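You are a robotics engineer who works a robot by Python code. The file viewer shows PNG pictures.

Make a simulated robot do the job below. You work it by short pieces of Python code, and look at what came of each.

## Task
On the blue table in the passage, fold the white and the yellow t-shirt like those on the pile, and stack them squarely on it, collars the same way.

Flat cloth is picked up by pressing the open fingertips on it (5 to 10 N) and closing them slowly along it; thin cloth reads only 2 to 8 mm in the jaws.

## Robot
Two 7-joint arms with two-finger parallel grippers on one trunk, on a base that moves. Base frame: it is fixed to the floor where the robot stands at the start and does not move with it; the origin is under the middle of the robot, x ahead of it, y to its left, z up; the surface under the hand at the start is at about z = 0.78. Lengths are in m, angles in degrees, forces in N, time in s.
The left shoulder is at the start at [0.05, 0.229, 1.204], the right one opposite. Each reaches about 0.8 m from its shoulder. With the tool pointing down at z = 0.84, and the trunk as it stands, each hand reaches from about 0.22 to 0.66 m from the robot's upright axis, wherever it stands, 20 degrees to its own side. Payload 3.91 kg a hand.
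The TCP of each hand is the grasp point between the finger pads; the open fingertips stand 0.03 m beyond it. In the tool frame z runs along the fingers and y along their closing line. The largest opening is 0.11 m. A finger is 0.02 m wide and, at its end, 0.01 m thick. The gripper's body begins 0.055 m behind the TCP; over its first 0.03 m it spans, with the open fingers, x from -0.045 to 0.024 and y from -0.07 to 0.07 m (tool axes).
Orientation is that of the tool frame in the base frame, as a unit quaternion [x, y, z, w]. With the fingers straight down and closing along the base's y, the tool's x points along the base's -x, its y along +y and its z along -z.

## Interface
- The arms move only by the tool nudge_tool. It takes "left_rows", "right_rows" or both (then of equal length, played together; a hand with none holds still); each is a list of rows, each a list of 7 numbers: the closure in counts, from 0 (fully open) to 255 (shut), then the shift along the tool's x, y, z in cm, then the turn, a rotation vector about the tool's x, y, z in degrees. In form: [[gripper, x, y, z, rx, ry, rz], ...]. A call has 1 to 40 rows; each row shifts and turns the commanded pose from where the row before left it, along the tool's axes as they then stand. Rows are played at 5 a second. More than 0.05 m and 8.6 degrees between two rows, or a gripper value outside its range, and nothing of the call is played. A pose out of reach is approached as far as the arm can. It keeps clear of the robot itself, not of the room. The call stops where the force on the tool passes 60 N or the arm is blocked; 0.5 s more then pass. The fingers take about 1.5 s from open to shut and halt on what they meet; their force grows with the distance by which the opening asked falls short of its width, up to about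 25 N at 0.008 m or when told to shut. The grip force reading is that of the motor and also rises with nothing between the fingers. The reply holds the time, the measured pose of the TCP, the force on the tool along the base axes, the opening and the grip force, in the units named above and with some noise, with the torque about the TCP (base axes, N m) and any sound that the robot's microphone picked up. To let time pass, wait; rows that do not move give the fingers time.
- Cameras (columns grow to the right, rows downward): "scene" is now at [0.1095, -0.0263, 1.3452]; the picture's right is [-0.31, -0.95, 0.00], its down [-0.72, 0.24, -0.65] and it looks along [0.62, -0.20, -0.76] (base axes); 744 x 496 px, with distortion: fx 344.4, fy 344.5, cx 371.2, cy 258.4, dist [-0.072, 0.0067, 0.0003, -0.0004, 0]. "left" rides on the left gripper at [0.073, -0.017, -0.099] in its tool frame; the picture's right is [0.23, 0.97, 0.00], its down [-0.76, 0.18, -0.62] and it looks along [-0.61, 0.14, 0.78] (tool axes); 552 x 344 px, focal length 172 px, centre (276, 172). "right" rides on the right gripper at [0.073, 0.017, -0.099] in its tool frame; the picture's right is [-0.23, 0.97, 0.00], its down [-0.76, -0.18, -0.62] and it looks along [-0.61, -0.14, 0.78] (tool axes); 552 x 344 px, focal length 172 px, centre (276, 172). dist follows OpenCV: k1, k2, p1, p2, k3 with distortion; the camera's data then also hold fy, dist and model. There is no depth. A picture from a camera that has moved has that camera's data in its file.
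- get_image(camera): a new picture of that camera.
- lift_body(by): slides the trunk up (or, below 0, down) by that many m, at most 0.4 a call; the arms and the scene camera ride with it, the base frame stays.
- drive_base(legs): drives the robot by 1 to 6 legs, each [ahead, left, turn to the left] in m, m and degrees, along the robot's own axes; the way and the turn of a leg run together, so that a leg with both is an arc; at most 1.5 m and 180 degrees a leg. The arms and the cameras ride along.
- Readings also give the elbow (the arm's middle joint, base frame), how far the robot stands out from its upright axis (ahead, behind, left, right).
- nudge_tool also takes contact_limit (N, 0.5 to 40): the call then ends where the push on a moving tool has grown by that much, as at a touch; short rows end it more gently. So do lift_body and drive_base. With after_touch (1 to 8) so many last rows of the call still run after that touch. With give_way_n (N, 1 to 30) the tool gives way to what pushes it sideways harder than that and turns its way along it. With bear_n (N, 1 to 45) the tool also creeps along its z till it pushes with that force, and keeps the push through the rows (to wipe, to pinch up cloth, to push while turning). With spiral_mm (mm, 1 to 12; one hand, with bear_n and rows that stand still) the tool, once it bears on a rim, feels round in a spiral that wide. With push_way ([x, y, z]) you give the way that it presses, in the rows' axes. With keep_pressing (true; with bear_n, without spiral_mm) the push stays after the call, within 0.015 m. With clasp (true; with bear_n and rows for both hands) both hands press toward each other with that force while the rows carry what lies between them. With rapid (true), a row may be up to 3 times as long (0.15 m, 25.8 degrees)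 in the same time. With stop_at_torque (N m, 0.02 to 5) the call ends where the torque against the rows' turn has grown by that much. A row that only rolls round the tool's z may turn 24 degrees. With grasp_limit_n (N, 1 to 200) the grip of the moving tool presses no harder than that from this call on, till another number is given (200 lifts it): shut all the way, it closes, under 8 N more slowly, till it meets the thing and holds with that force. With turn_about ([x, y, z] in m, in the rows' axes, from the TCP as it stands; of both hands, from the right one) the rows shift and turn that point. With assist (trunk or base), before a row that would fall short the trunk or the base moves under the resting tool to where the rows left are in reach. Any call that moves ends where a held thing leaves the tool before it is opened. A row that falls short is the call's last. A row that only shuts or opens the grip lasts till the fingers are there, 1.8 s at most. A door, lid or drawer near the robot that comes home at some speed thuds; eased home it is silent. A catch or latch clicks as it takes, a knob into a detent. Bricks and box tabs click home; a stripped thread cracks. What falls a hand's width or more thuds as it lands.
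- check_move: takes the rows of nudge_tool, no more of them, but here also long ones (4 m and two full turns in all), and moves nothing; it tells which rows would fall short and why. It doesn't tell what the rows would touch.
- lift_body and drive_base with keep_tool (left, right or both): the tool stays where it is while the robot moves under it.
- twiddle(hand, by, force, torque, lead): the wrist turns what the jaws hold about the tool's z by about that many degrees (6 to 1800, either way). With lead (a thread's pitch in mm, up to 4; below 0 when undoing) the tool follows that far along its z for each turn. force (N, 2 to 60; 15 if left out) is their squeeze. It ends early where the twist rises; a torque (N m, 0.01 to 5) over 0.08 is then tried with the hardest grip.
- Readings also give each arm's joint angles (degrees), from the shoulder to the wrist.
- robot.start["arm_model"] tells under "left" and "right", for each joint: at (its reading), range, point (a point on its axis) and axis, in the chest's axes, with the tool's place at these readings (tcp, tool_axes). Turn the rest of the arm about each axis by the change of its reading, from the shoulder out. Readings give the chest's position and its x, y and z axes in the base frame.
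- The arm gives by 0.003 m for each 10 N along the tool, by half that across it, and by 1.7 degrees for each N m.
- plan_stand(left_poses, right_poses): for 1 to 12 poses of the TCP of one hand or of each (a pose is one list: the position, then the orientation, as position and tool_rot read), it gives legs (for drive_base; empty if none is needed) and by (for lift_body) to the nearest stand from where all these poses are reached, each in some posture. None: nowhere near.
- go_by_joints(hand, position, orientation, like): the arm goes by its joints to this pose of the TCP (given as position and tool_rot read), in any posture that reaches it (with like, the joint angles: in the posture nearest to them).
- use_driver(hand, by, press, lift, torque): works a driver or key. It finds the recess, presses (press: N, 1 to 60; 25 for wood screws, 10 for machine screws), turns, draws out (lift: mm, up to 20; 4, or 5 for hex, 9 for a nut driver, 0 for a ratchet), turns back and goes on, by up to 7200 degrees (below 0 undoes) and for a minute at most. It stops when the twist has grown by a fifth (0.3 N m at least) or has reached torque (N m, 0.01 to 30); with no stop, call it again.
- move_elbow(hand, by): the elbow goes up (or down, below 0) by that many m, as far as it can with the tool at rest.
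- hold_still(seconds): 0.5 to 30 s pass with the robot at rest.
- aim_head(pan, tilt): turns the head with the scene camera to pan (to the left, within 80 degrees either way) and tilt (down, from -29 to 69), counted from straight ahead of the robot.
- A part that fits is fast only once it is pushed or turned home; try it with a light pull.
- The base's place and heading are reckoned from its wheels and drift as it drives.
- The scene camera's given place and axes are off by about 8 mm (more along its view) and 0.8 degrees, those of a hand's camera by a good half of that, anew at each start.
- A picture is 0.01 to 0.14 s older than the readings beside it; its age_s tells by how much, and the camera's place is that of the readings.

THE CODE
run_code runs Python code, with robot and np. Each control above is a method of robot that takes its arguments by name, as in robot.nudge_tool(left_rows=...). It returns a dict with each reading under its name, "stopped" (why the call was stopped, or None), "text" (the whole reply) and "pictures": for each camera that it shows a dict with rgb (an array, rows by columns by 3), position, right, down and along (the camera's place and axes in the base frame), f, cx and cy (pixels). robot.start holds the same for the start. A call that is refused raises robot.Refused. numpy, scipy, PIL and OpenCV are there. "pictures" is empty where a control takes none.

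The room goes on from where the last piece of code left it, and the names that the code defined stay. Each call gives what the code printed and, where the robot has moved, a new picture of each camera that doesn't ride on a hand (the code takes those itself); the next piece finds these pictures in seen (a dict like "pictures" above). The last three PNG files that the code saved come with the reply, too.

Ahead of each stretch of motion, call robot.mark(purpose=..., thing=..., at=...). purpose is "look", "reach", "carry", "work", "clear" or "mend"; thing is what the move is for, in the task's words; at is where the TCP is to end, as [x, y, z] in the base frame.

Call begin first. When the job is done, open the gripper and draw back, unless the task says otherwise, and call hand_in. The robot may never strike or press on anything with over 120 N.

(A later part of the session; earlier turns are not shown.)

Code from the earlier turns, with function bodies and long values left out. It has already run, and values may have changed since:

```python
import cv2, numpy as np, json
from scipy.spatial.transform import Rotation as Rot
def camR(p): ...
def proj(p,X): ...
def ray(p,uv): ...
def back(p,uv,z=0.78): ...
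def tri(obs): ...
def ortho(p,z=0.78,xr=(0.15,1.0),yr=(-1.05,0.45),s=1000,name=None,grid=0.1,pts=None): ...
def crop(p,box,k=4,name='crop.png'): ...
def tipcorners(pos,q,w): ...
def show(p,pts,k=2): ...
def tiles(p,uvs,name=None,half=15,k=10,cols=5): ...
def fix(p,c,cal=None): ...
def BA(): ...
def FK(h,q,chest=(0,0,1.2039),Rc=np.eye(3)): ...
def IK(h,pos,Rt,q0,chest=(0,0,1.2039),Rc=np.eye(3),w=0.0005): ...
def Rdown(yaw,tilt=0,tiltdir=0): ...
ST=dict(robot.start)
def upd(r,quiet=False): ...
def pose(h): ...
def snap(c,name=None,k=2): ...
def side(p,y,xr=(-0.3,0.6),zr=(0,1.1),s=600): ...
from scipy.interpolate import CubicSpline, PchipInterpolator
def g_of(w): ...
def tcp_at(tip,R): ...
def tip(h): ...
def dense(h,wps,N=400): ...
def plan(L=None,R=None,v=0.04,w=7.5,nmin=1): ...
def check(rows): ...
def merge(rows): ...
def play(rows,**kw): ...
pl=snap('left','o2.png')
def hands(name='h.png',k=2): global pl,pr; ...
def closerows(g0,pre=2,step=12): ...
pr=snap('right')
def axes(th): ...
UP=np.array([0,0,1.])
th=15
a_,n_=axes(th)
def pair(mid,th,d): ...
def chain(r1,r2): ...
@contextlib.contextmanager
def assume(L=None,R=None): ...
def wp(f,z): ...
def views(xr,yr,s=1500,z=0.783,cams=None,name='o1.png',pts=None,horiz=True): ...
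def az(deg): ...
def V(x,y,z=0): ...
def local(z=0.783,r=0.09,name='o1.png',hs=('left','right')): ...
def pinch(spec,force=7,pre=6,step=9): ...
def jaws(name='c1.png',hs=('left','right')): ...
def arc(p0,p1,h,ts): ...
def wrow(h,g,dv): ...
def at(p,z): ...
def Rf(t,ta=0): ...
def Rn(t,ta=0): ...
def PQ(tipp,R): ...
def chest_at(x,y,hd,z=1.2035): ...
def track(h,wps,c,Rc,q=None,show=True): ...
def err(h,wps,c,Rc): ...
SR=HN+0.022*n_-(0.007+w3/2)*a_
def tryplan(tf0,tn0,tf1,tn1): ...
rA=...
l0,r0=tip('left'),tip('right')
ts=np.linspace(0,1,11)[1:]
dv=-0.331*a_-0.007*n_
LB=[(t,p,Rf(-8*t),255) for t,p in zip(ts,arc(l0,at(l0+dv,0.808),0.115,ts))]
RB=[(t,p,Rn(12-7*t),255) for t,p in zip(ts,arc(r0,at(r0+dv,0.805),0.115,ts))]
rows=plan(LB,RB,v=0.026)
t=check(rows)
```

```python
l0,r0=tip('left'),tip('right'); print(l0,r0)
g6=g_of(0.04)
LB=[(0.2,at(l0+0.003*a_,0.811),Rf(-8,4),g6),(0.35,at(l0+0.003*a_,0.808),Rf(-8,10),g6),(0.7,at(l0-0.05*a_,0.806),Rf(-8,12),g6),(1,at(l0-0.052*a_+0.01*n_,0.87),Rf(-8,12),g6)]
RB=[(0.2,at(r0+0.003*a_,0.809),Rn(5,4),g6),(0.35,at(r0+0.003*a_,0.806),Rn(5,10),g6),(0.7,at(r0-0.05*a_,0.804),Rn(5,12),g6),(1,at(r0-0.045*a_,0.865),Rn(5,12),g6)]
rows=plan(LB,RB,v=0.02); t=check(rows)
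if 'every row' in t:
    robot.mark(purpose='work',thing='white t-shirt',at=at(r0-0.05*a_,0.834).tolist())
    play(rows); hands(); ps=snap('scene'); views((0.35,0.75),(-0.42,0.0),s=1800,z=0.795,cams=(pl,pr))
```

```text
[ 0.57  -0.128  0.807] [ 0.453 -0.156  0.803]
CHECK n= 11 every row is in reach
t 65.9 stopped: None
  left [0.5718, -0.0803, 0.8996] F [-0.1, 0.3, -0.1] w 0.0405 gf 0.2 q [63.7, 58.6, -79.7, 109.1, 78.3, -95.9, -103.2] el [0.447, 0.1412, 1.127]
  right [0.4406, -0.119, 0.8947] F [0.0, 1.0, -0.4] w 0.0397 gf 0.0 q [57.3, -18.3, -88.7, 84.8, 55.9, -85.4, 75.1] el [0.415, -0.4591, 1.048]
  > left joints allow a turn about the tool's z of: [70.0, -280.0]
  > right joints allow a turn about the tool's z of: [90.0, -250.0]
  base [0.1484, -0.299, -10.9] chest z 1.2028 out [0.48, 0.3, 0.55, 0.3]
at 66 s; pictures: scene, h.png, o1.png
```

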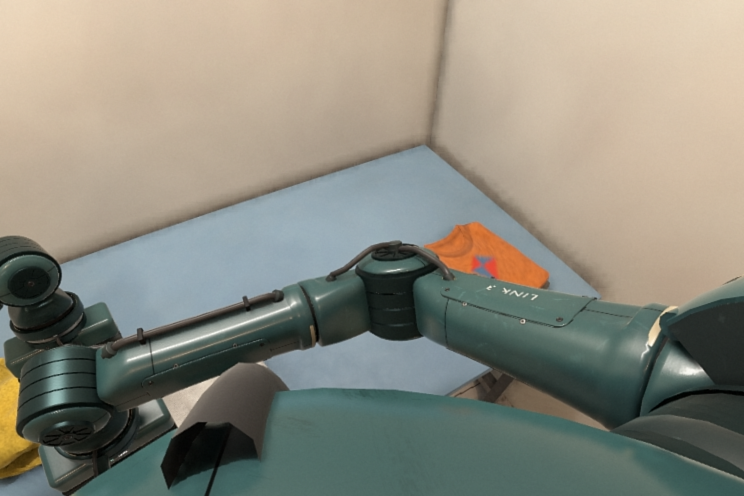

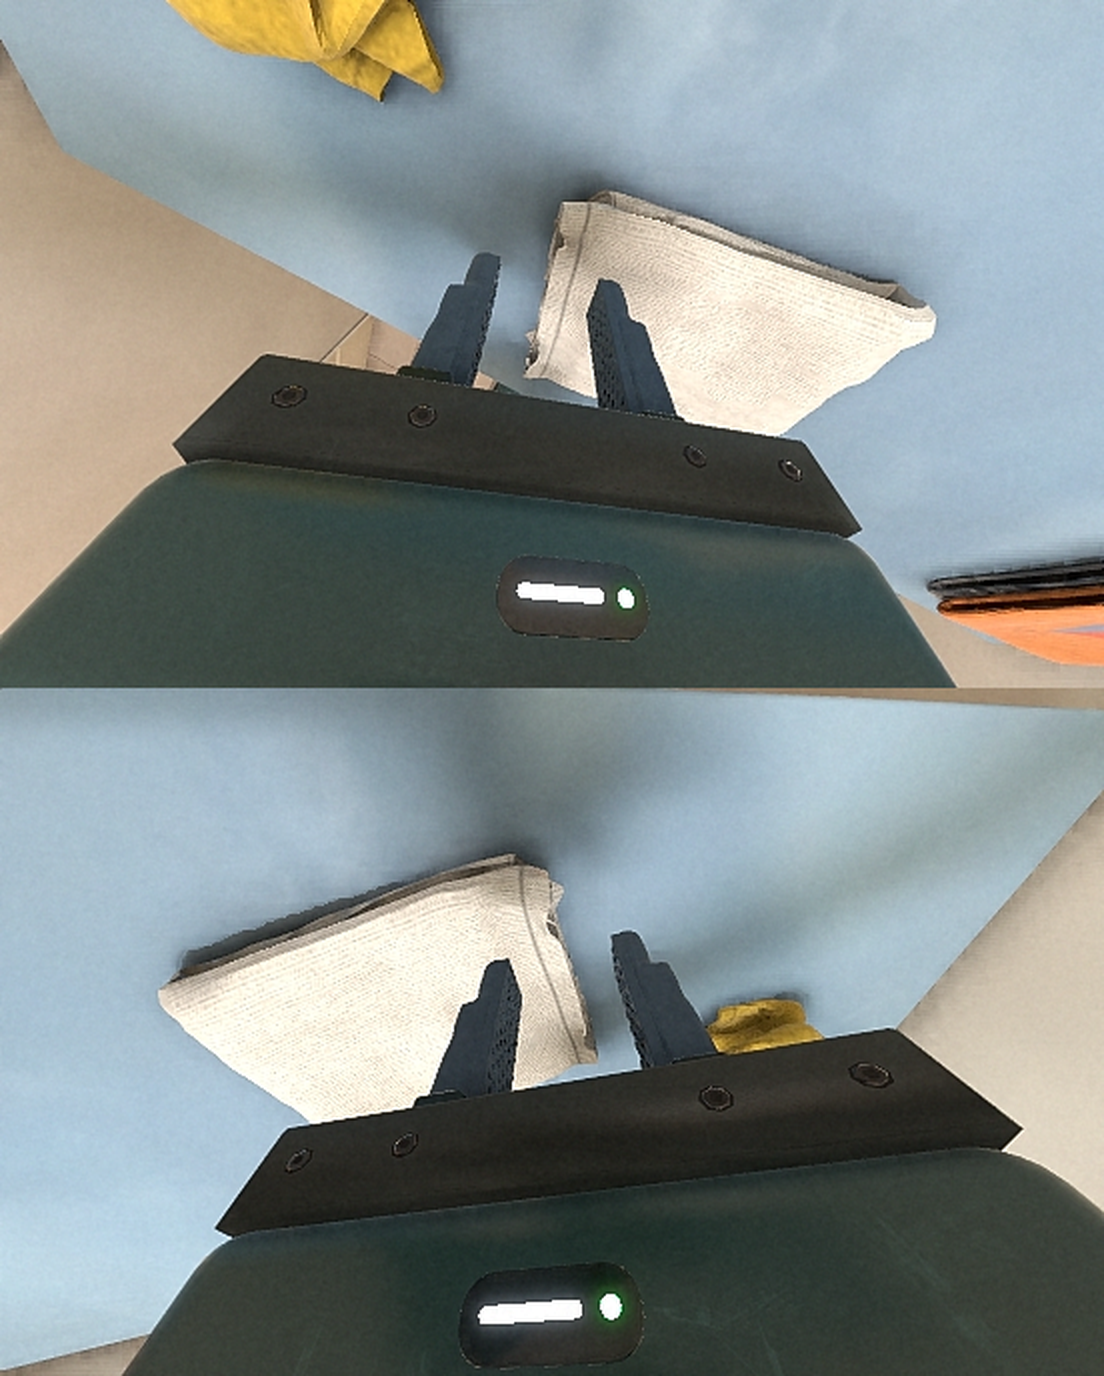

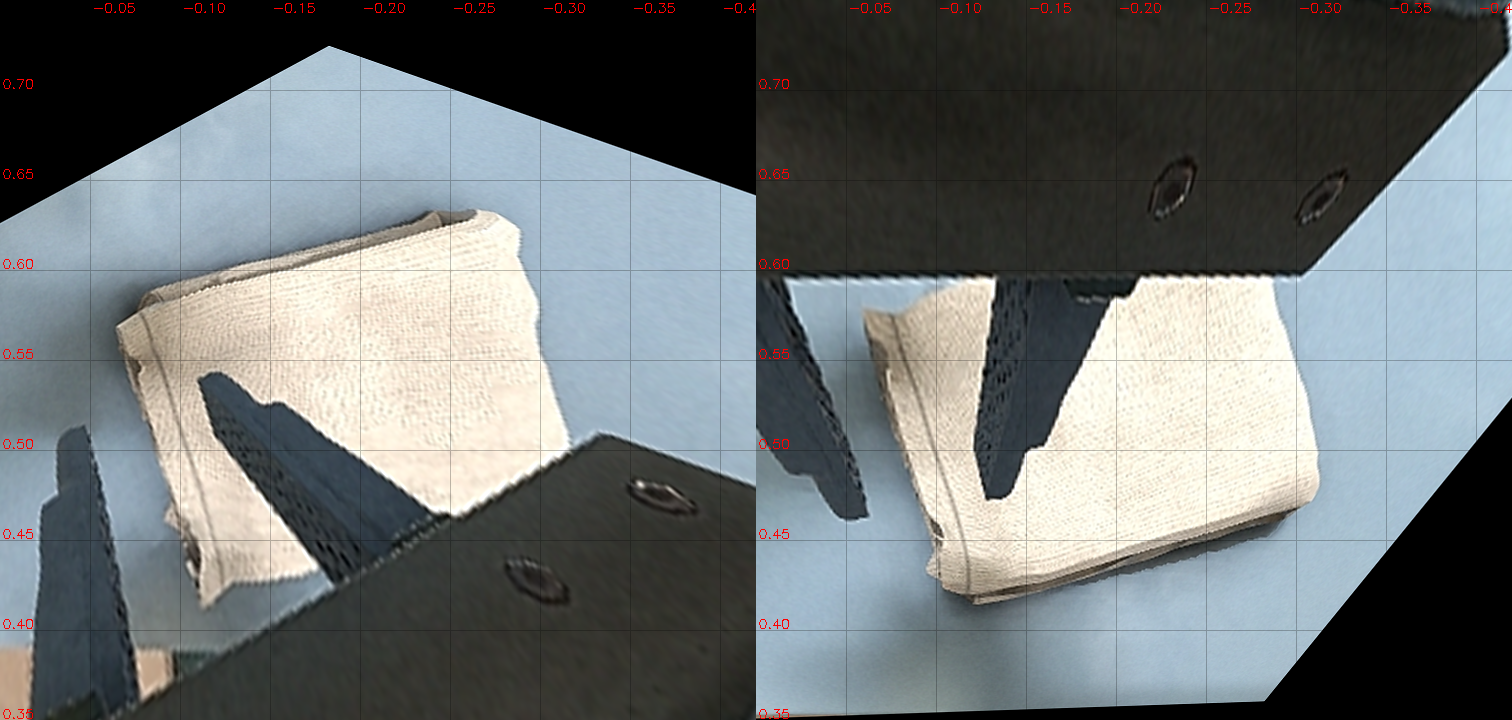

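```python
def Rg(side,thh,t,ta=0):
    a,n=axes(thh)
    return Rot.from_rotvec(n*np.radians(ta)).as_matrix()@Rdown(thh+(0 if side=='left' else 180),t,thh)
thp=100; ap,npl=axes(thp)
PN=V(0.432,-0.757)  # middle of the pile's near edge
def laypath(side,t):
    sg=1 if side=='left' else -1
    return [(at(PN+s*ap+sg*0.06*npl,z),Rg(side,thp,t,ta)) for s,z,ta in ((0.22,1.03,-25),(0.12,0.92,-20),(0.025,0.835,-12),(-0.01,0.84,5))]
res=[]
for bx in (-0.05,0.0,0.05,0.1):
  for by in (-0.40,-0.45,-0.50):
    for hd in (-10,-20,-30):
        c,Rc=chest_at(bx,by,hd); row=[]
        for h,t,q in (('left',-15,[70,5,-85,60,65,-70,-10]),('right',0,[70,25,-85,75,65,-70,-50])):
            q=np.array(q,float); em=0; ey=0; j2=99; wy=0
            for p,R in laypath(h,t):
                q,e=IK(h,tcp_at(p,R),R,q,c,Rc,w=0.001); pts=FK(h,q,c,Rc)[2]; em=max(em,e); ey=min(ey,pts[3][1]); j2=min(j2,q[1])
                u=pts[5]-pts[1]; D=np.linalg.norm(u); u/=D; wy=min(wy,pts[1][1]+0.51*D*u[1]-np.sqrt(max(0.311**2-(0.51*D)**2,0))*np.sqrt(1-u[1]**2))
            row+=[round(em,2),round(j2),round(ey,3),round(wy,3)]
        if row[0]<0.3 and row[4]<0.3: print(bx,by,hd,[float(x) for x in row])
```

```text
-0.05 -0.5 -10 [0.0, -11.0, -0.414, -0.58, 0.03, 0.0, -0.952, -0.957]
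0.0 -0.45 -10 [0.0, -14.0, -0.375, -0.538, 0.0, 25.0, -0.944, -0.948]
0.0 -0.45 -20 [0.0, 4.0, -0.347, -0.562, 0.0, -2.0, -0.919, -0.925]
0.0 -0.5 -10 [0.0, -1.0, -0.36, -0.591, 0.0, 22.0, -0.981, -0.985]
0.0 -0.5 -20 [0.0, 14.0, -0.347, -0.613, 0.0, -1.0, -0.956, -0.961]
0.05 -0.4 -10 [0.0, -20.0, -0.355, -0.491, 0.0, 39.0, -0.922, -0.926]
0.05 -0.4 -20 [0.0, -6.0, -0.349, -0.513, 0.0, 19.0, -0.903, -0.909]
0.05 -0.4 -30 [0.0, 7.0, -0.354, -0.537, 0.2, -10.0, -0.873, -0.882]
0.05 -0.45 -10 [0.0, -9.0, -0.347, -0.544, 0.0, 36.0, -0.964, -0.968]
0.05 -0.45 -20 [0.0, 3.0, -0.35, -0.563, 0.0, 17.0, -0.945, -0.951]
0.05 -0.45 -30 [0.0, 16.0, -0.358, -0.586, 0.0, -5.0, -0.916, -0.924]
0.05 -0.5 -10 [0.0, 1.0, -0.347, -0.594, 0.0, 32.0, -1.002, -1.006]
0.05 -0.5 -20 [0.0, 13.0, -0.351, -0.613, 0.0, 14.0, -0.982, -0.988]
0.05 -0.5 -30 [0.0, 24.0, -0.36, -0.636, 0.0, -6.0, -0.954, -0.961]
0.1 -0.4 -10 [0.0, -20.0, -0.349, -0.494, 0.0, 48.0, -0.935, -0.938]
0.1 -0.4 -20 [0.0, -8.0, -0.355, -0.512, 0.0, 31.0, -0.921, -0.927]
0.1 -0.4 -30 [0.0, 4.0, -0.366, -0.538, 0.0, 12.0, -0.897, -0.906]
0.1 -0.45 -10 [0.0, -10.0, -0.351, -0.544, 0.0, 45.0, -0.979, -0.982]
0.1 -0.45 -20 [0.0, 1.0, -0.359, -0.562, 0.0, 28.0, -0.964, -0.97]
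0.1 -0.45 -30 [0.0, 12.0, -0.372, -0.587, 0.0, 10.0, -0.94, -0.948]
0.1 -0.5 -10 [0.0, 0.0, -0.353, -0.594, 0.0, 40.0, -1.018, -1.022]
0.1 -0.5 -20 [0.0, 10.0, -0.362, -0.613, 0.0, 24.0, -1.002, -1.008]
0.1 -0.5 -30 [0.0, 21.0, -0.376, -0.637, 0.0, 7.0, -0.979, -0.986]
at 66 s; pictures: none, as the robot has not moved
```

```python
for bx in (0.07,0.11):
  for by in (-0.28,-0.32,-0.36):
    for hd in (-22,-27,-32):
        c,Rc=chest_at(bx,by,hd); row=[]
        for h,t,q in (('left',-18,[70,5,-85,60,65,-70,-10]),('right',-3,[70,25,-85,75,65,-70,-50])):
            q=np.array(q,float); em=0; ey=0; j2=99; wy=0; j4=199
            for p,R in laypath(h,t):
                q,e=IK(h,tcp_at(p,R),R,q,c,Rc,w=0.001); pts=FK(h,q,c,Rc)[2]; em=max(em,e); ey=min(ey,pts[3][1]); j2=min(j2,q[1]); j4=min(j4,q[3])
                u=pts[5]-pts[1]; D=np.linalg.norm(u); u/=D; wy=min(wy,pts[1][1]+0.51*D*u[1]-np.sqrt(max(0.311**2-(0.51*D)**2,0))*np.sqrt(1-u[1]**2))
            row+=[round(em,2),round(j2),round(j4),round(ey,3)]
        print(bx,by,hd,[float(x) for x in row])
```

```text
0.07 -0.28 -22 [3.25, -20.0, 30.0, -0.309, 0.0, 18.0, 29.0, -0.793]
0.07 -0.28 -27 [0.81, -20.0, 27.0, -0.331, 6.9, 3.0, 5.0, -0.679]
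0.07 -0.28 -32 [0.0, -14.0, 43.0, -0.34, 5.3, -3.0, 5.0, -0.67]
0.07 -0.32 -22 [0.0, -19.0, 39.0, -0.338, 0.0, 21.0, 42.0, -0.833]
0.07 -0.32 -27 [0.0, -12.0, 50.0, -0.339, 0.0, 8.0, 26.0, -0.819]
0.07 -0.32 -32 [0.0, -5.0, 60.0, -0.342, 7.15, -6.0, 5.0, -0.694]
0.07 -0.36 -22 [0.0, -10.0, 57.0, -0.339, 0.0, 22.0, 50.0, -0.871]
0.07 -0.36 -27 [0.0, -4.0, 65.0, -0.342, 0.0, 11.0, 38.0, -0.858]
0.07 -0.36 -32 [0.0, 3.0, 72.0, -0.346, 0.0, -5.0, 16.0, -0.842]
0.11 -0.28 -22 [3.48, -20.0, 37.0, -0.309, 0.0, 31.0, 52.0, -0.806]
0.11 -0.28 -27 [1.05, -20.0, 43.0, -0.33, 0.0, 21.0, 41.0, -0.795]
0.11 -0.28 -32 [0.0, -16.0, 53.0, -0.343, 0.0, 7.0, 24.0, -0.78]
0.11 -0.32 -22 [0.08, -20.0, 52.0, -0.338, 0.0, 32.0, 60.0, -0.846]
0.11 -0.32 -27 [0.0, -14.0, 60.0, -0.344, 0.0, 22.0, 51.0, -0.835]
0.11 -0.32 -32 [0.0, -7.0, 68.0, -0.349, 0.0, 11.0, 40.0, -0.821]
0.11 -0.36 -22 [0.0, -12.0, 66.0, -0.344, 0.0, 31.0, 67.0, -0.884]
0.11 -0.36 -27 [0.0, -6.0, 73.0, -0.349, 0.0, 22.0, 59.0, -0.873]
0.11 -0.36 -32 [0.0, 0.0, 80.0, -0.356, 0.0, 12.0, 49.0, -0.86]
at 66 s; pictures: none, as the robot has not moved
```

```python
NF=V(0.628,-0.278); NN=V(0.468,-0.315)
w4=0.042; g7=g_of(w4)
QL=NF-0.024*n_+(0.004-w4/2)*a_; QR=NN+0.022*n_+(0.004-w4/2)*a_
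LA=[(0.7,at(QL-0.015*a_,0.865),Rf(-13,8),g7),(1,at(QL,0.83),Rf(-15,8),g7)]
RA=[(0.7,at(QR-0.015*a_,0.862),Rn(1,8),g7),(1,at(QR,0.828),Rn(0,8),g7)]
rows=plan(LA,RA,v=0.04); t=check(rows)
if 'every row' in t:
    robot.mark(purpose='reach',thing='white t-shirt',at=at(QR,0.82).tolist())
    play(rows); hands(); local(z=0.793)
```

```text
CHECK n= 7 every row is in reach
t 67.9 stopped: None
  left [0.6091, -0.2695, 0.8577] F [0.0, 0.3, -0.2] w 0.0405 gf 0.0 q [64.3, 24.1, -80.8, 78.9, 80.5, -94.7, -99.1] el [0.5201, -0.0211, 1.0789]
  right [0.4852, -0.2974, 0.8557] F [-0.1, 0.5, -0.2] w 0.0426 gf 0.1 q [58.2, 10.1, -86.5, 99.5, 62.5, -85.4, 61.8] el [0.407, -0.6118, 1.0409]
  > left joints allow a turn about the tool's z of: [70.0, -280.0]
  > right joints allow a turn about the tool's z of: [140.0, -240.0]
  base [0.1484, -0.299, -10.9] chest z 1.2022 out [0.56, 0.3, 0.4, 0.31]
at 68 s; pictures: scene, h.png, o1.png
```

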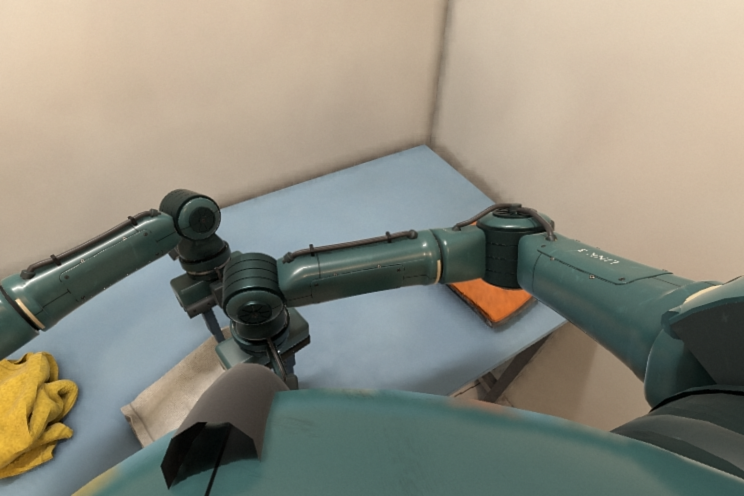

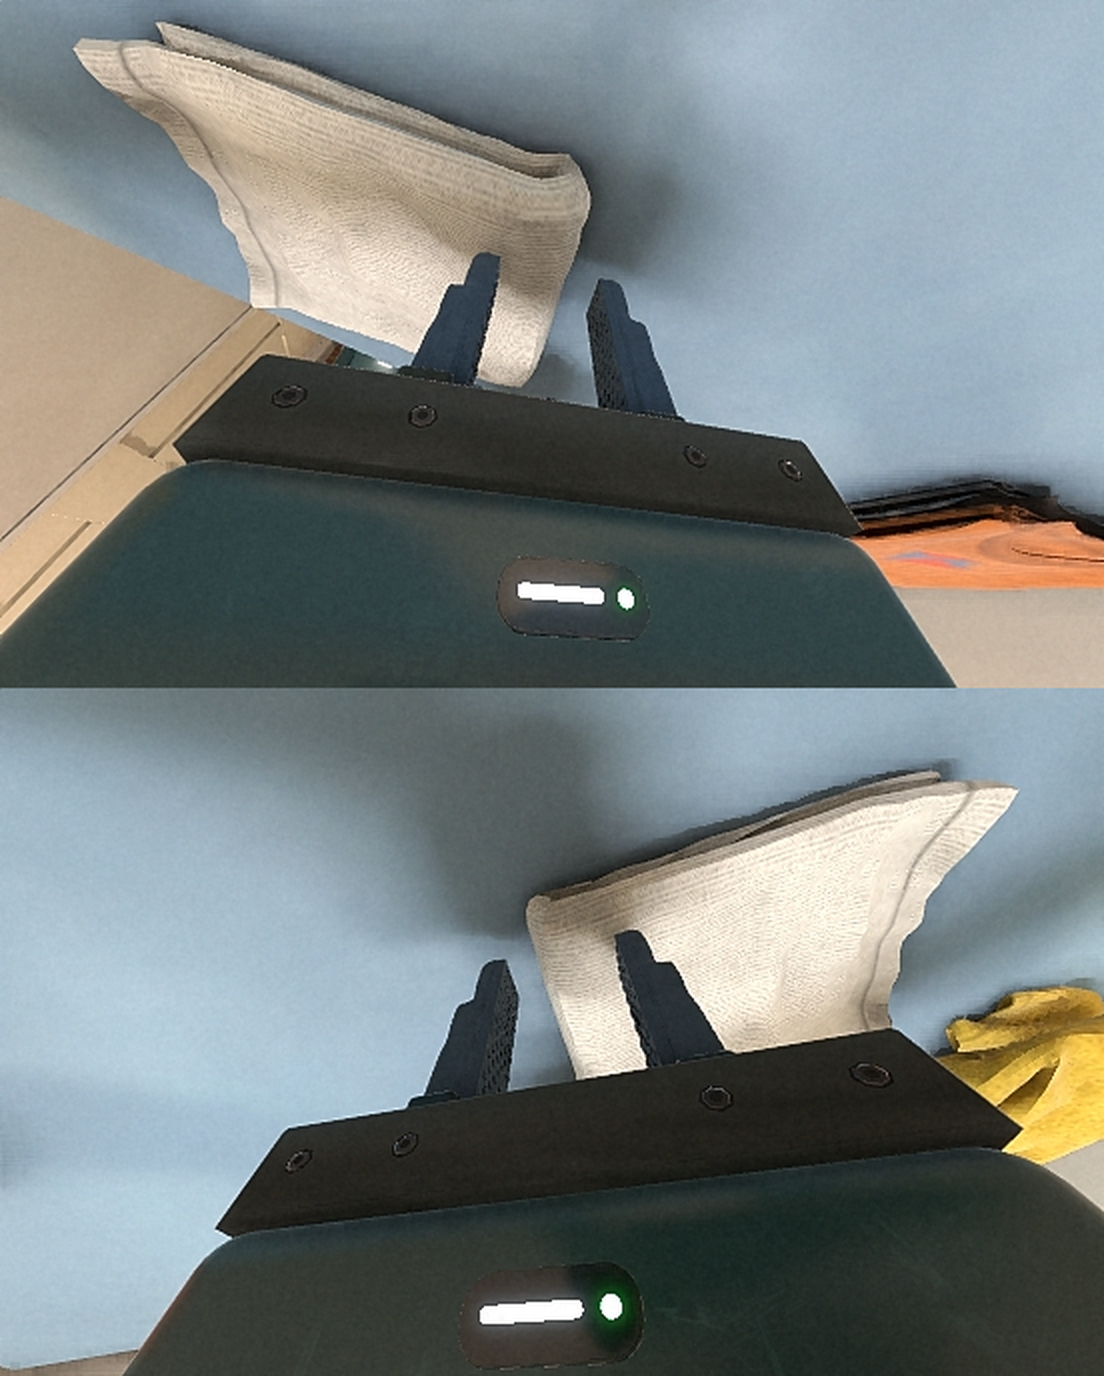

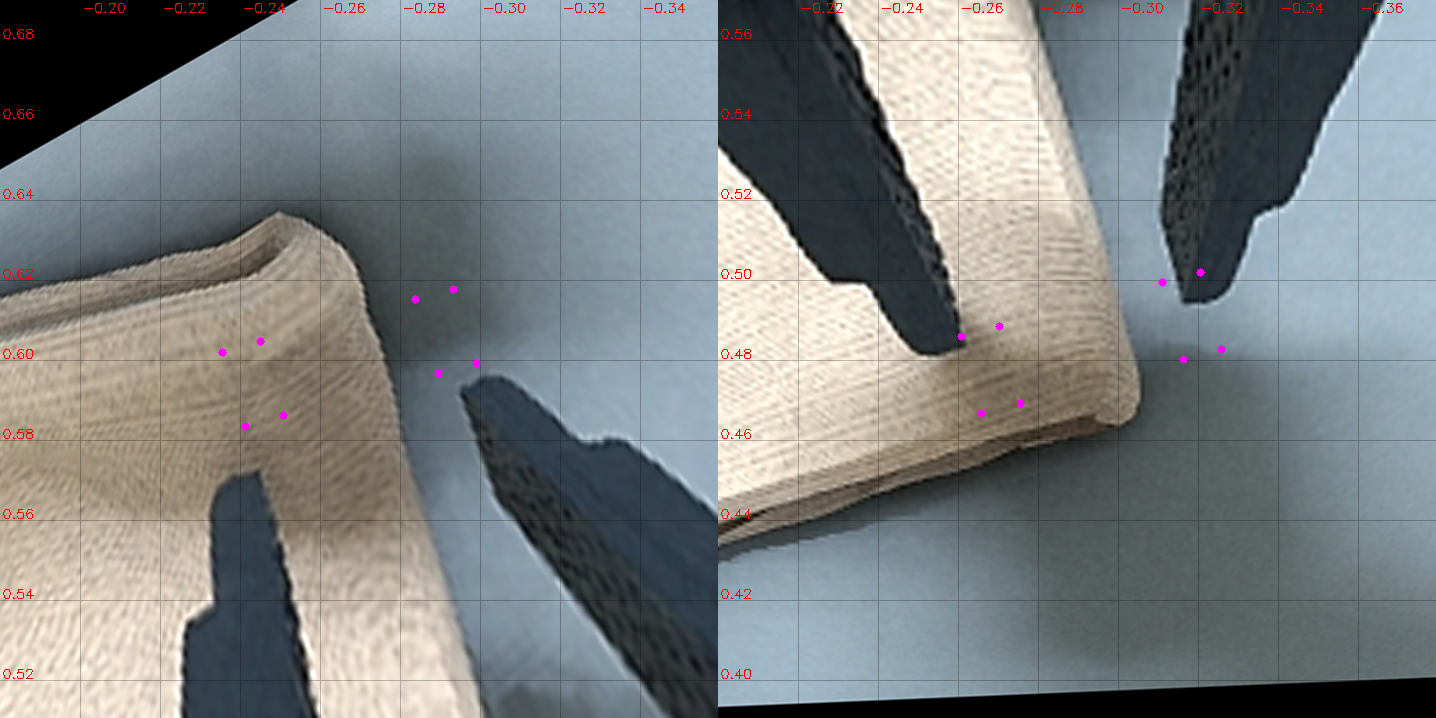

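```python
play({'left_rows':[wrow('left',g7,-0.005*a_+0.003*n_-0.016*UP),wrow('left',g7,-0.011*UP)],'right_rows':[wrow('right',g7,-0.004*a_+0.002*n_-0.016*UP),wrow('right',g7,-0.011*UP)]})
r=pinch({'left':dict(drift=-0.014*a_),'right':dict(drift=-0.014*a_)},pre=4,force=6)
hands(); print(tip('left'),tip('right')); jaws()
```

```text
t 68.8 stopped: None
  left [0.6115, -0.2635, 0.8305] F [0.0, 0.1, 0.1] w 0.0405 gf 0.0 q [62.1, 23.8, -81.7, 76.0, 78.7, -92.0, -101.5] el [0.5149, -0.022, 1.0679]
  right [0.486, -0.2924, 0.8293] F [-0.1, 0.6, 0.1] w 0.0426 gf 0.2 q [56.0, 9.1, -88.2, 95.9, 60.2, -82.6, 60.3] el [0.402, -0.605, 1.0301]
  > left joints allow a turn about the tool's z of: [70.0, -280.0]
  > right joints allow a turn about the tool's z of: [140.0, -240.0]
  base [0.1484, -0.299, -10.9] chest z 1.2022 out [0.56, 0.3, 0.4, 0.31]
t 71.6 stopped: None
  left [0.6032, -0.2504, 0.818] F [-0.8, -1.5, 6.2] w 0.0078 gf 11.7 q [60.3, 26.0, -81.9, 78.1, 77.9, -90.7, -102.0] el [0.509, -0.0089, 1.0629]
  right [0.4828, -0.277, 0.8178] F [1.6, -1.1, 7.0] w 0.0078 gf 23.9 q [54.6, 6.3, -89.0, 93.1, 58.6, -81.8, 60.9] el [0.4018, -0.5902, 1.0231]
  > left joints allow a turn about the tool's z of: [70.0, -290.0]
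  > right joints allow a turn about the tool's z of: [140.0, -240.0]
  base [0.1484, -0.299, -10.9] chest z 1.2022 out [0.55, 0.3, 0.41, 0.3]
[ 0.595 -0.248  0.789] [ 0.482 -0.273  0.788]
at 72 s; pictures: scene, h.png, c1.png
```

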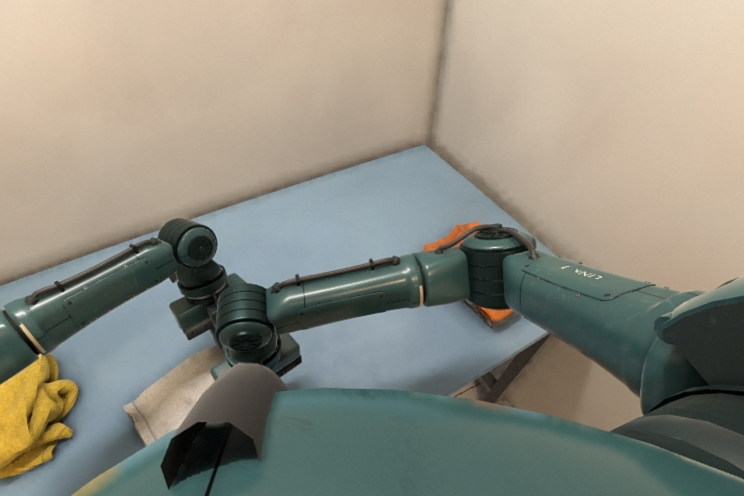

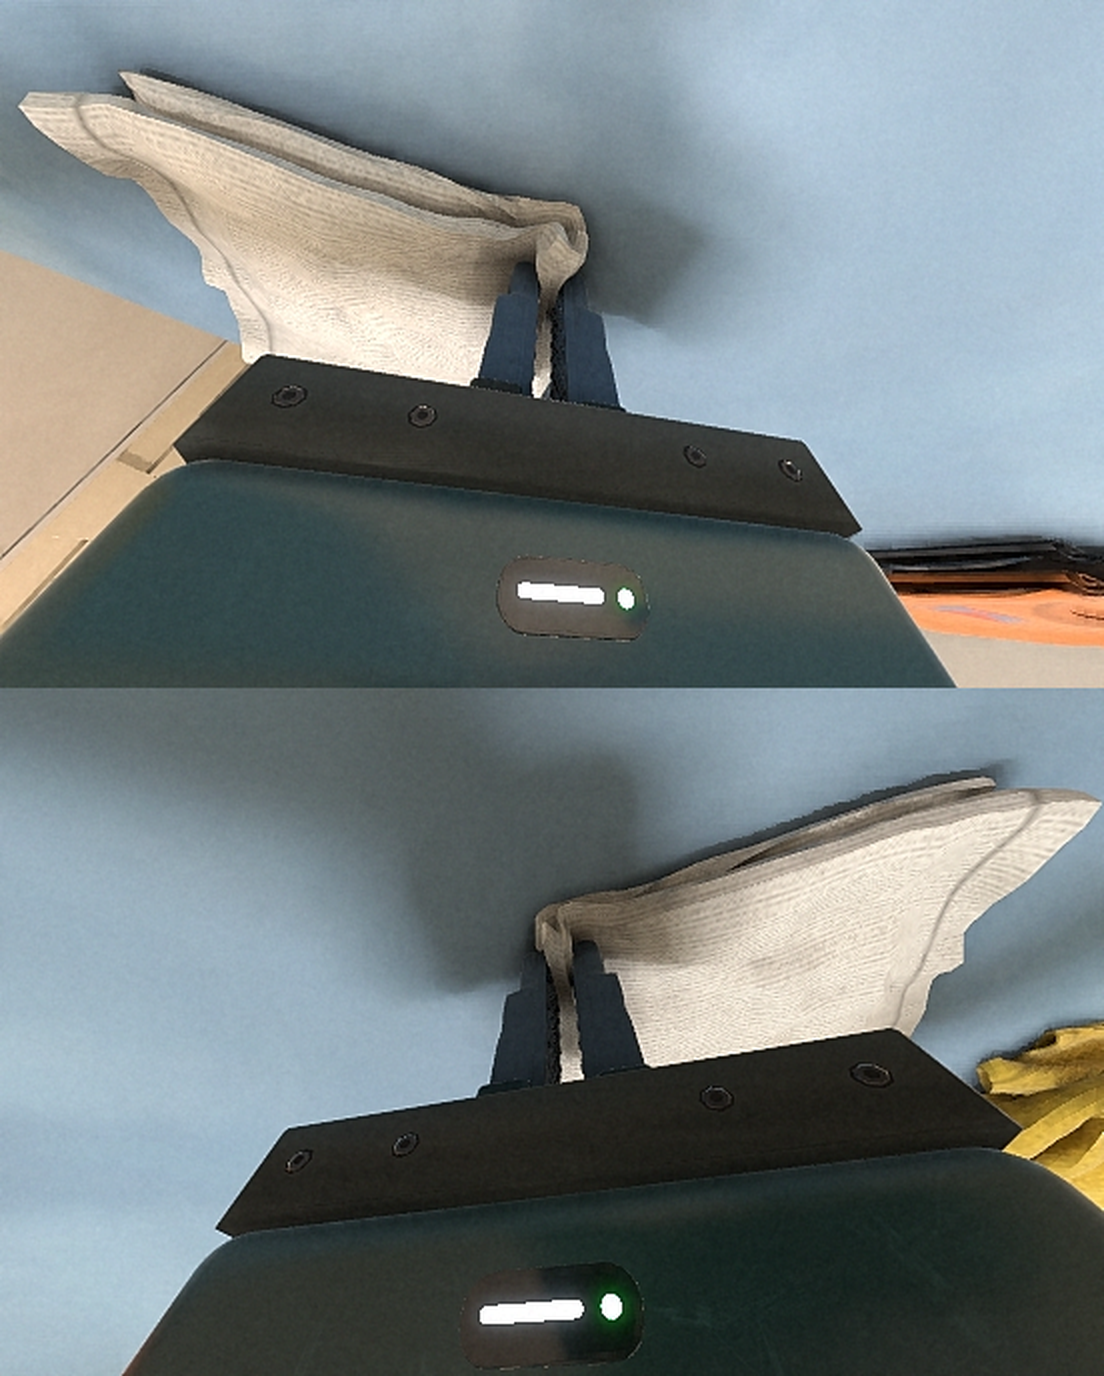

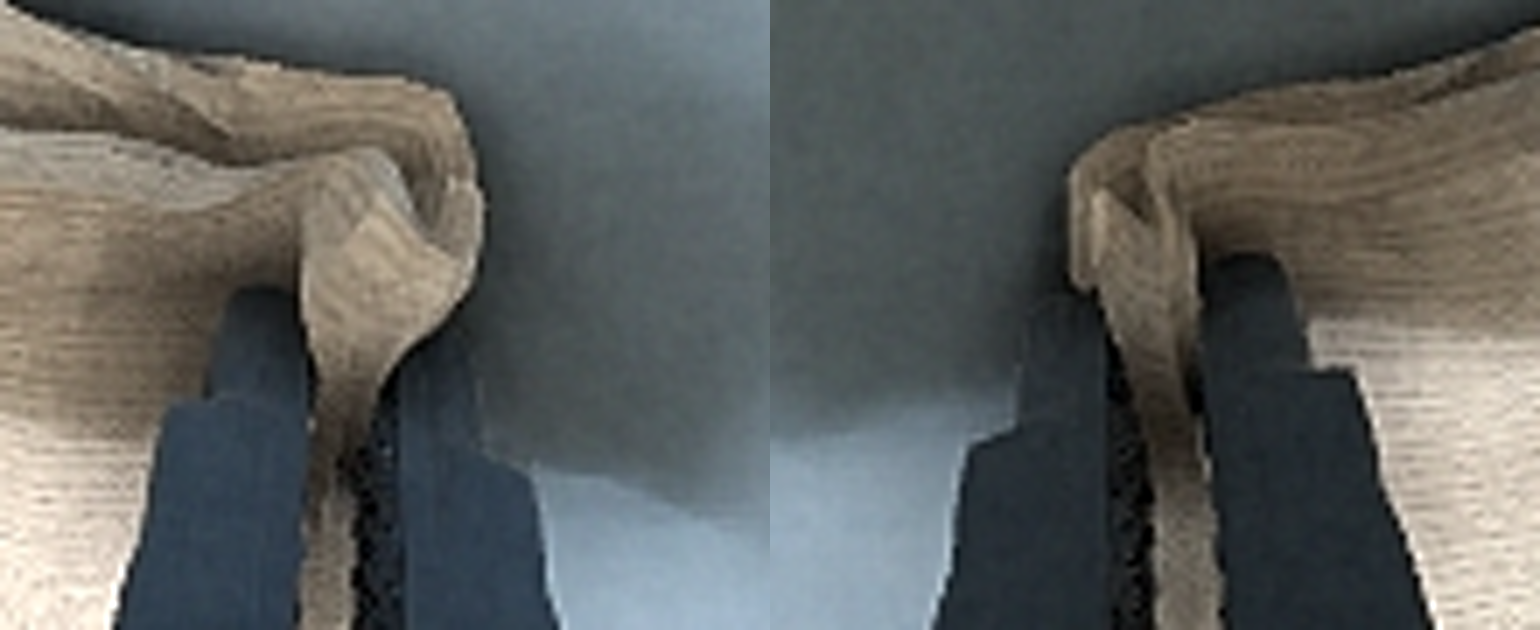

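```python
def base_now(): return np.array(ST['robot x, y, heading'],float)
def Rz(d): return Rot.from_euler('z',d,degrees=True).as_matrix()
def rebase(p,frm,to):
    return V(to[0],to[1])+Rz(to[2]-frm[2])@(np.array(p)-V(frm[0],frm[1]))
def leg_to(b):
    n=base_now(); dlt=Rz(-n[2])@V(b[0]-n[0],b[1]-n[1]); return [float(dlt[0]),float(dlt[1]),float(b[2]-n[2])]
BP=np.array([0.11,-0.32,-30.])
l0,r0=tip('left'),tip('right'); m0=(l0+r0)/2
hv=l0-r0; print(hv@n_,hv@a_); sep=hv@n_; skew=hv@a_
mH=rebase(at(PN+0.225*ap,1.03),BP,base_now()); thH=thp+base_now()[2]-BP[2]; print(mH,thH)
def two(m,thh,ta,tl=-15,tr=0,sp=None):
    a,n=axes(thh); sp=sp or sep
    return (m+n*sp/2+a*skew/2,Rg('left',thh,tl,ta)),(m-n*sp/2-a*skew/2,Rg('right',thh,tr,ta))
W=[(0.15,at(m0-0.02*a_,0.87),th,6),(0.32,at(m0-0.03*a_+0.01*n_,0.97),th+3,2),(0.45,at(m0+0.04*n_,1.025),th+20,0),(0.75,V(0.69,-0.37,1.03),th+65,-12),(1,mH,thH,-25)]
ts=np.array([0]+[w[0] for w in W]); sp=PchipInterpolator(ts,np.array([np.r_[m0,th,8]]+[np.r_[w[1],w[2],w[3]] for w in W]))
L=[];R=[]
for t in np.linspace(0,1,21)[1:]:
    v=sp(t); l,r_=two(v[:3],v[3],v[4]); L.append((t,*l,255)); R.append((t,*r_,255))
rows=plan(L,R,v=0.03,w=6); t=check(rows)
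```

```text
0.1153671429454755 0.005500342260546904
[ 0.792 -0.497  1.03 ] 119.1
CHECK n= 25 every row is in reach
at 75 s; pictures: scene
```

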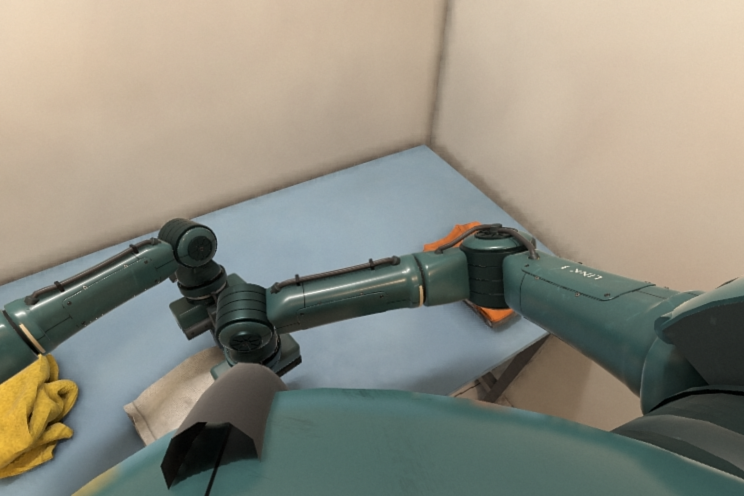

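```python
robot.mark(purpose='carry',thing='white t-shirt',at=(mH+[0,0,0.027]).tolist())
play(rows); hands(); ps=snap('scene','o1.png')
```

```text
t 80.5 stopped: None
  left [0.7536, -0.4439, 1.0542] F [2.2, -5.0, 0.5] w 0.0073 gf 11.2 q [86.0, -2.0, -78.7, 57.6, 54.2, -85.1, 4.7] el [0.5382, -0.1659, 1.185]
  right [0.8069, -0.5529, 1.0537] F [-2.2, 5.2, -0.8] w 0.0071 gf 22.0 q [86.9, 14.6, -74.0, 40.4, 83.1, -73.8, -106.0] el [0.4438, -0.6439, 1.1922]
  > left joints allow a turn about the tool's z of: [180.0, -190.0]
  > right joints allow a turn about the tool's z of: [280.0, -60.0]
  base [0.1484, -0.299, -10.9] chest z 1.2026 out [0.73, 0.3, 0.3, 0.36]
at 82 s; pictures: scene, h.png, o1.png
```

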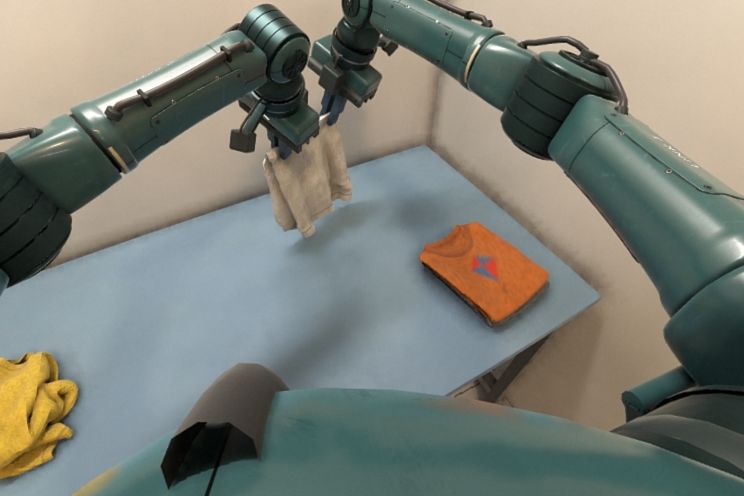

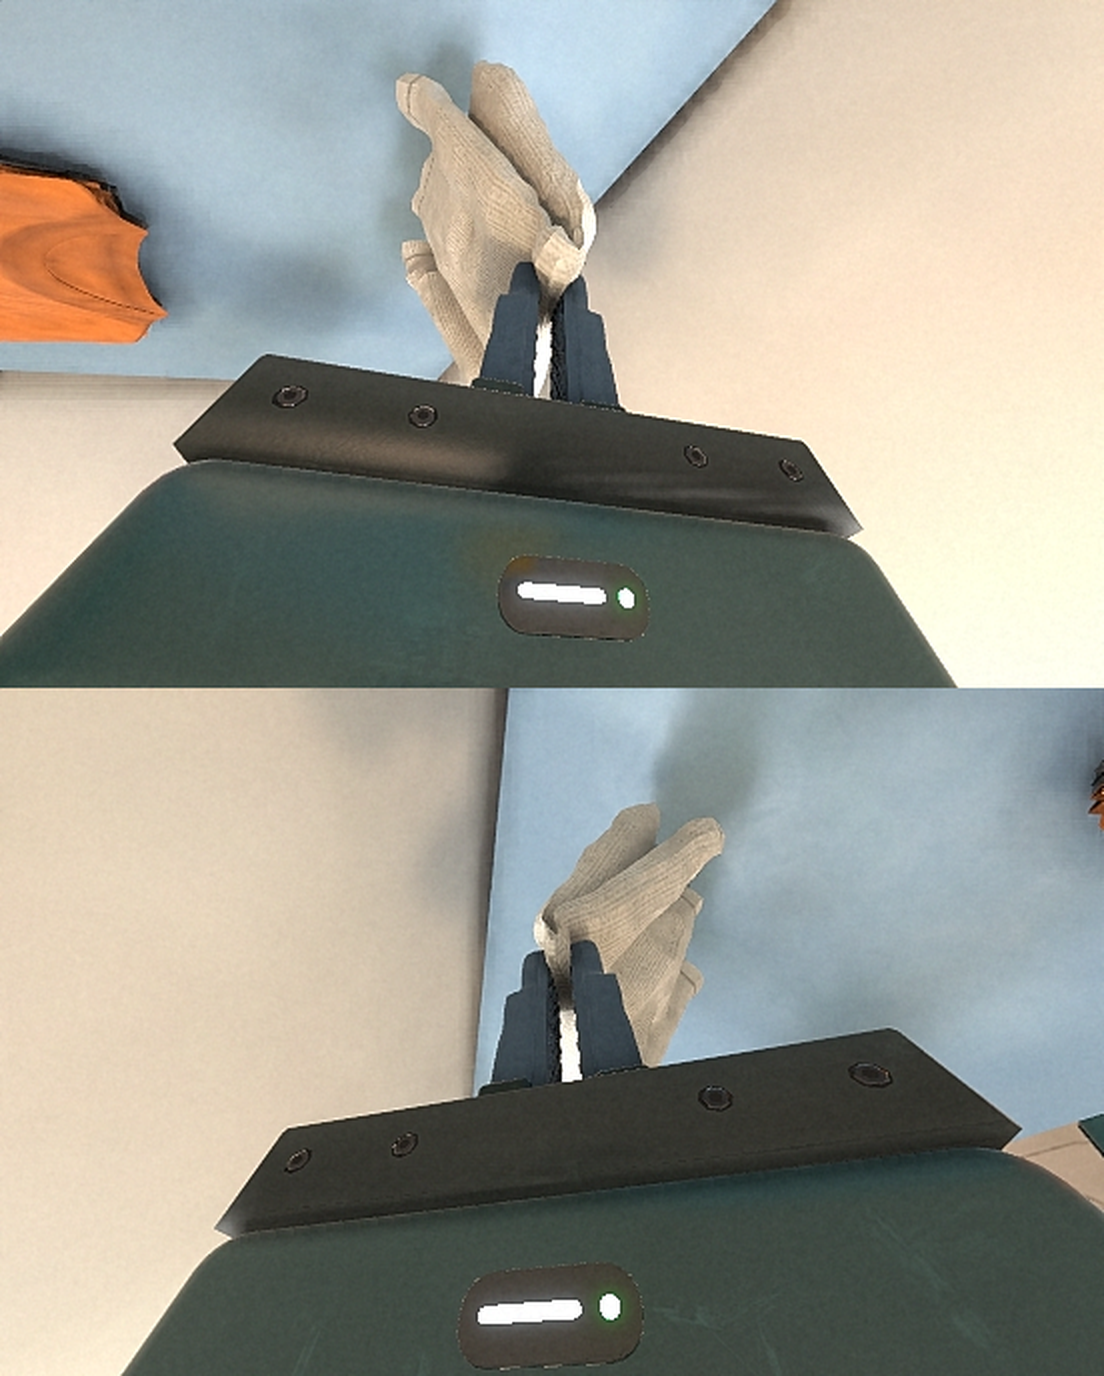

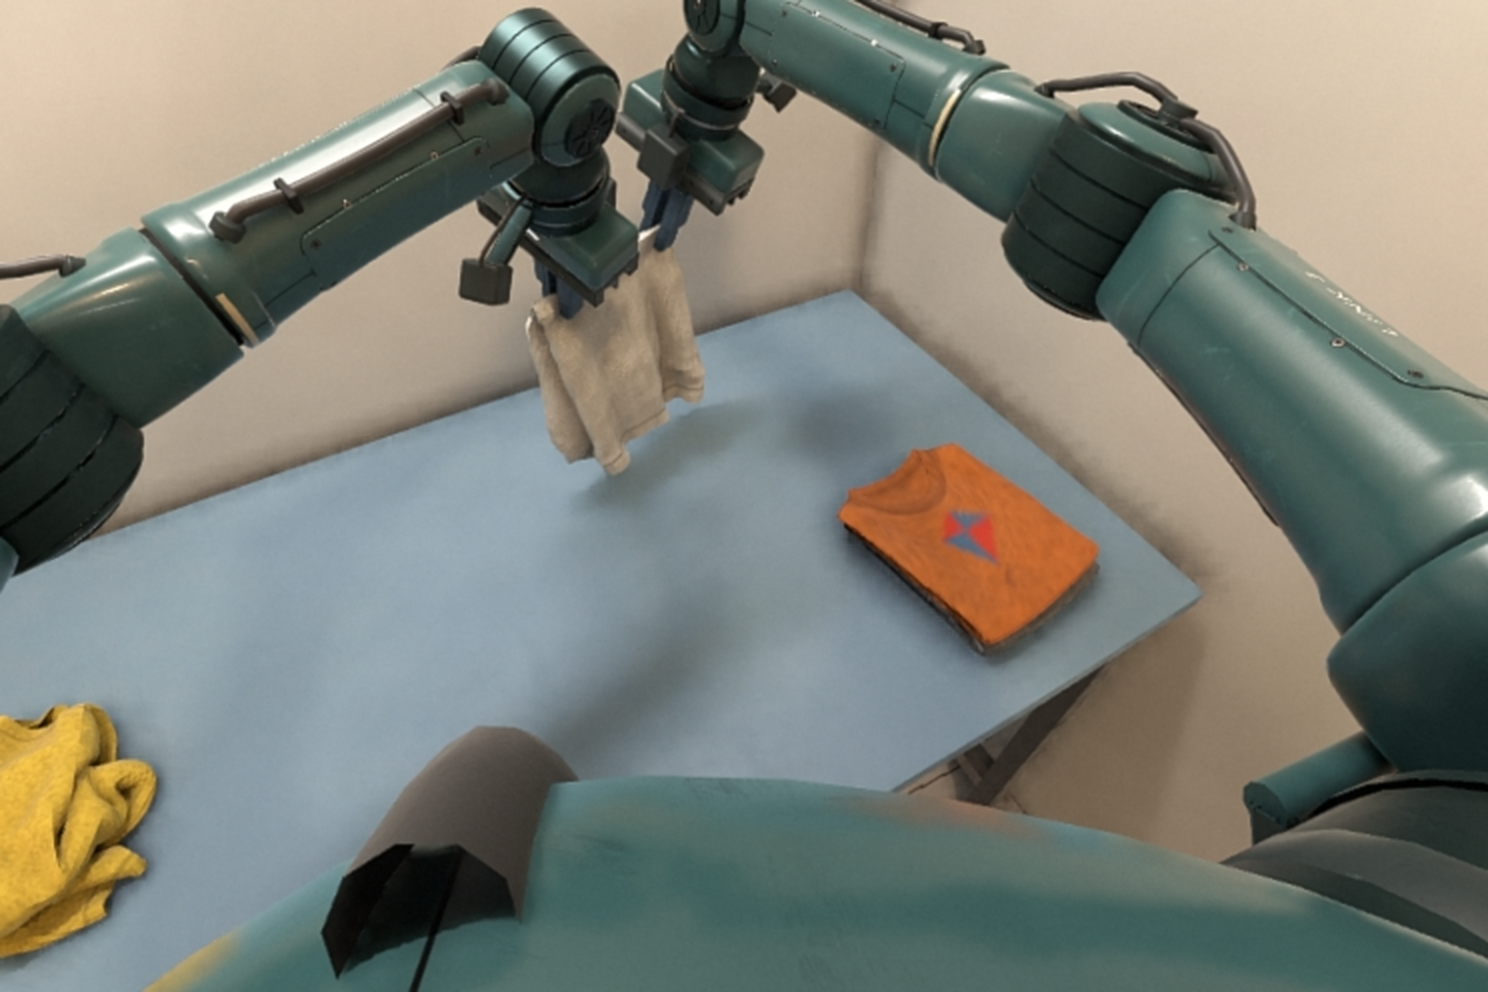

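```python
print('hem left corner',tri([(ps,np.array((617,470))/2),(pl,np.array((408,80))/2),(pr,np.array((694,975-688))/2)]))
print('hem right corner',tri([(ps,np.array((697,398))/2),(pl,np.array((408,250))/2),(pr,np.array((715,825-688))/2)]))
print('shoulder left',tri([(ps,np.array((572,460))/2),(pl,np.array((485,65))/2)]))
print('pile collar L',tri([(ps,np.array((849,489))/2),(pl,np.array((147,231))/2)]))
print('pile collar R',tri([(ps,np.array((915,449))/2),(pl,np.array((166,316))/2)]))
print(tip('left'),tip('right'))
views((0.35,0.75),(-0.95,-0.55),s=1800,z=0.81,cams=(ps,pl))
crop(ps,(240,100,380,250),7,'c1.png')
```

```text
hem left corner (array([ 0.738, -0.455,  0.843]), [array([ 0.5, -0.4]), array([-3.9, -2. ]), array([-2.8,  0.1])])
hem right corner (array([ 0.787, -0.57 ,  0.856]), [array([ 0.7, -1.1]), array([-2.6, -1.5]), array([-3.5,  0.7])])
shoulder left (array([ 0.783, -0.419,  0.835]), [array([-0.,  0.]), array([-0.,  0.])])
pile collar L (array([ 0.635, -0.672,  0.798]), [array([ 0.3, -0.6]), array([-0.2, -1. ])])
pile collar R (array([ 0.65 , -0.773,  0.799]), [array([ 0.4, -1. ]), array([-0.4, -1.3])])
[ 0.768 -0.445  1.028] [ 0.818 -0.547  1.026]
at 82 s; pictures: o1.png, c1.png
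```

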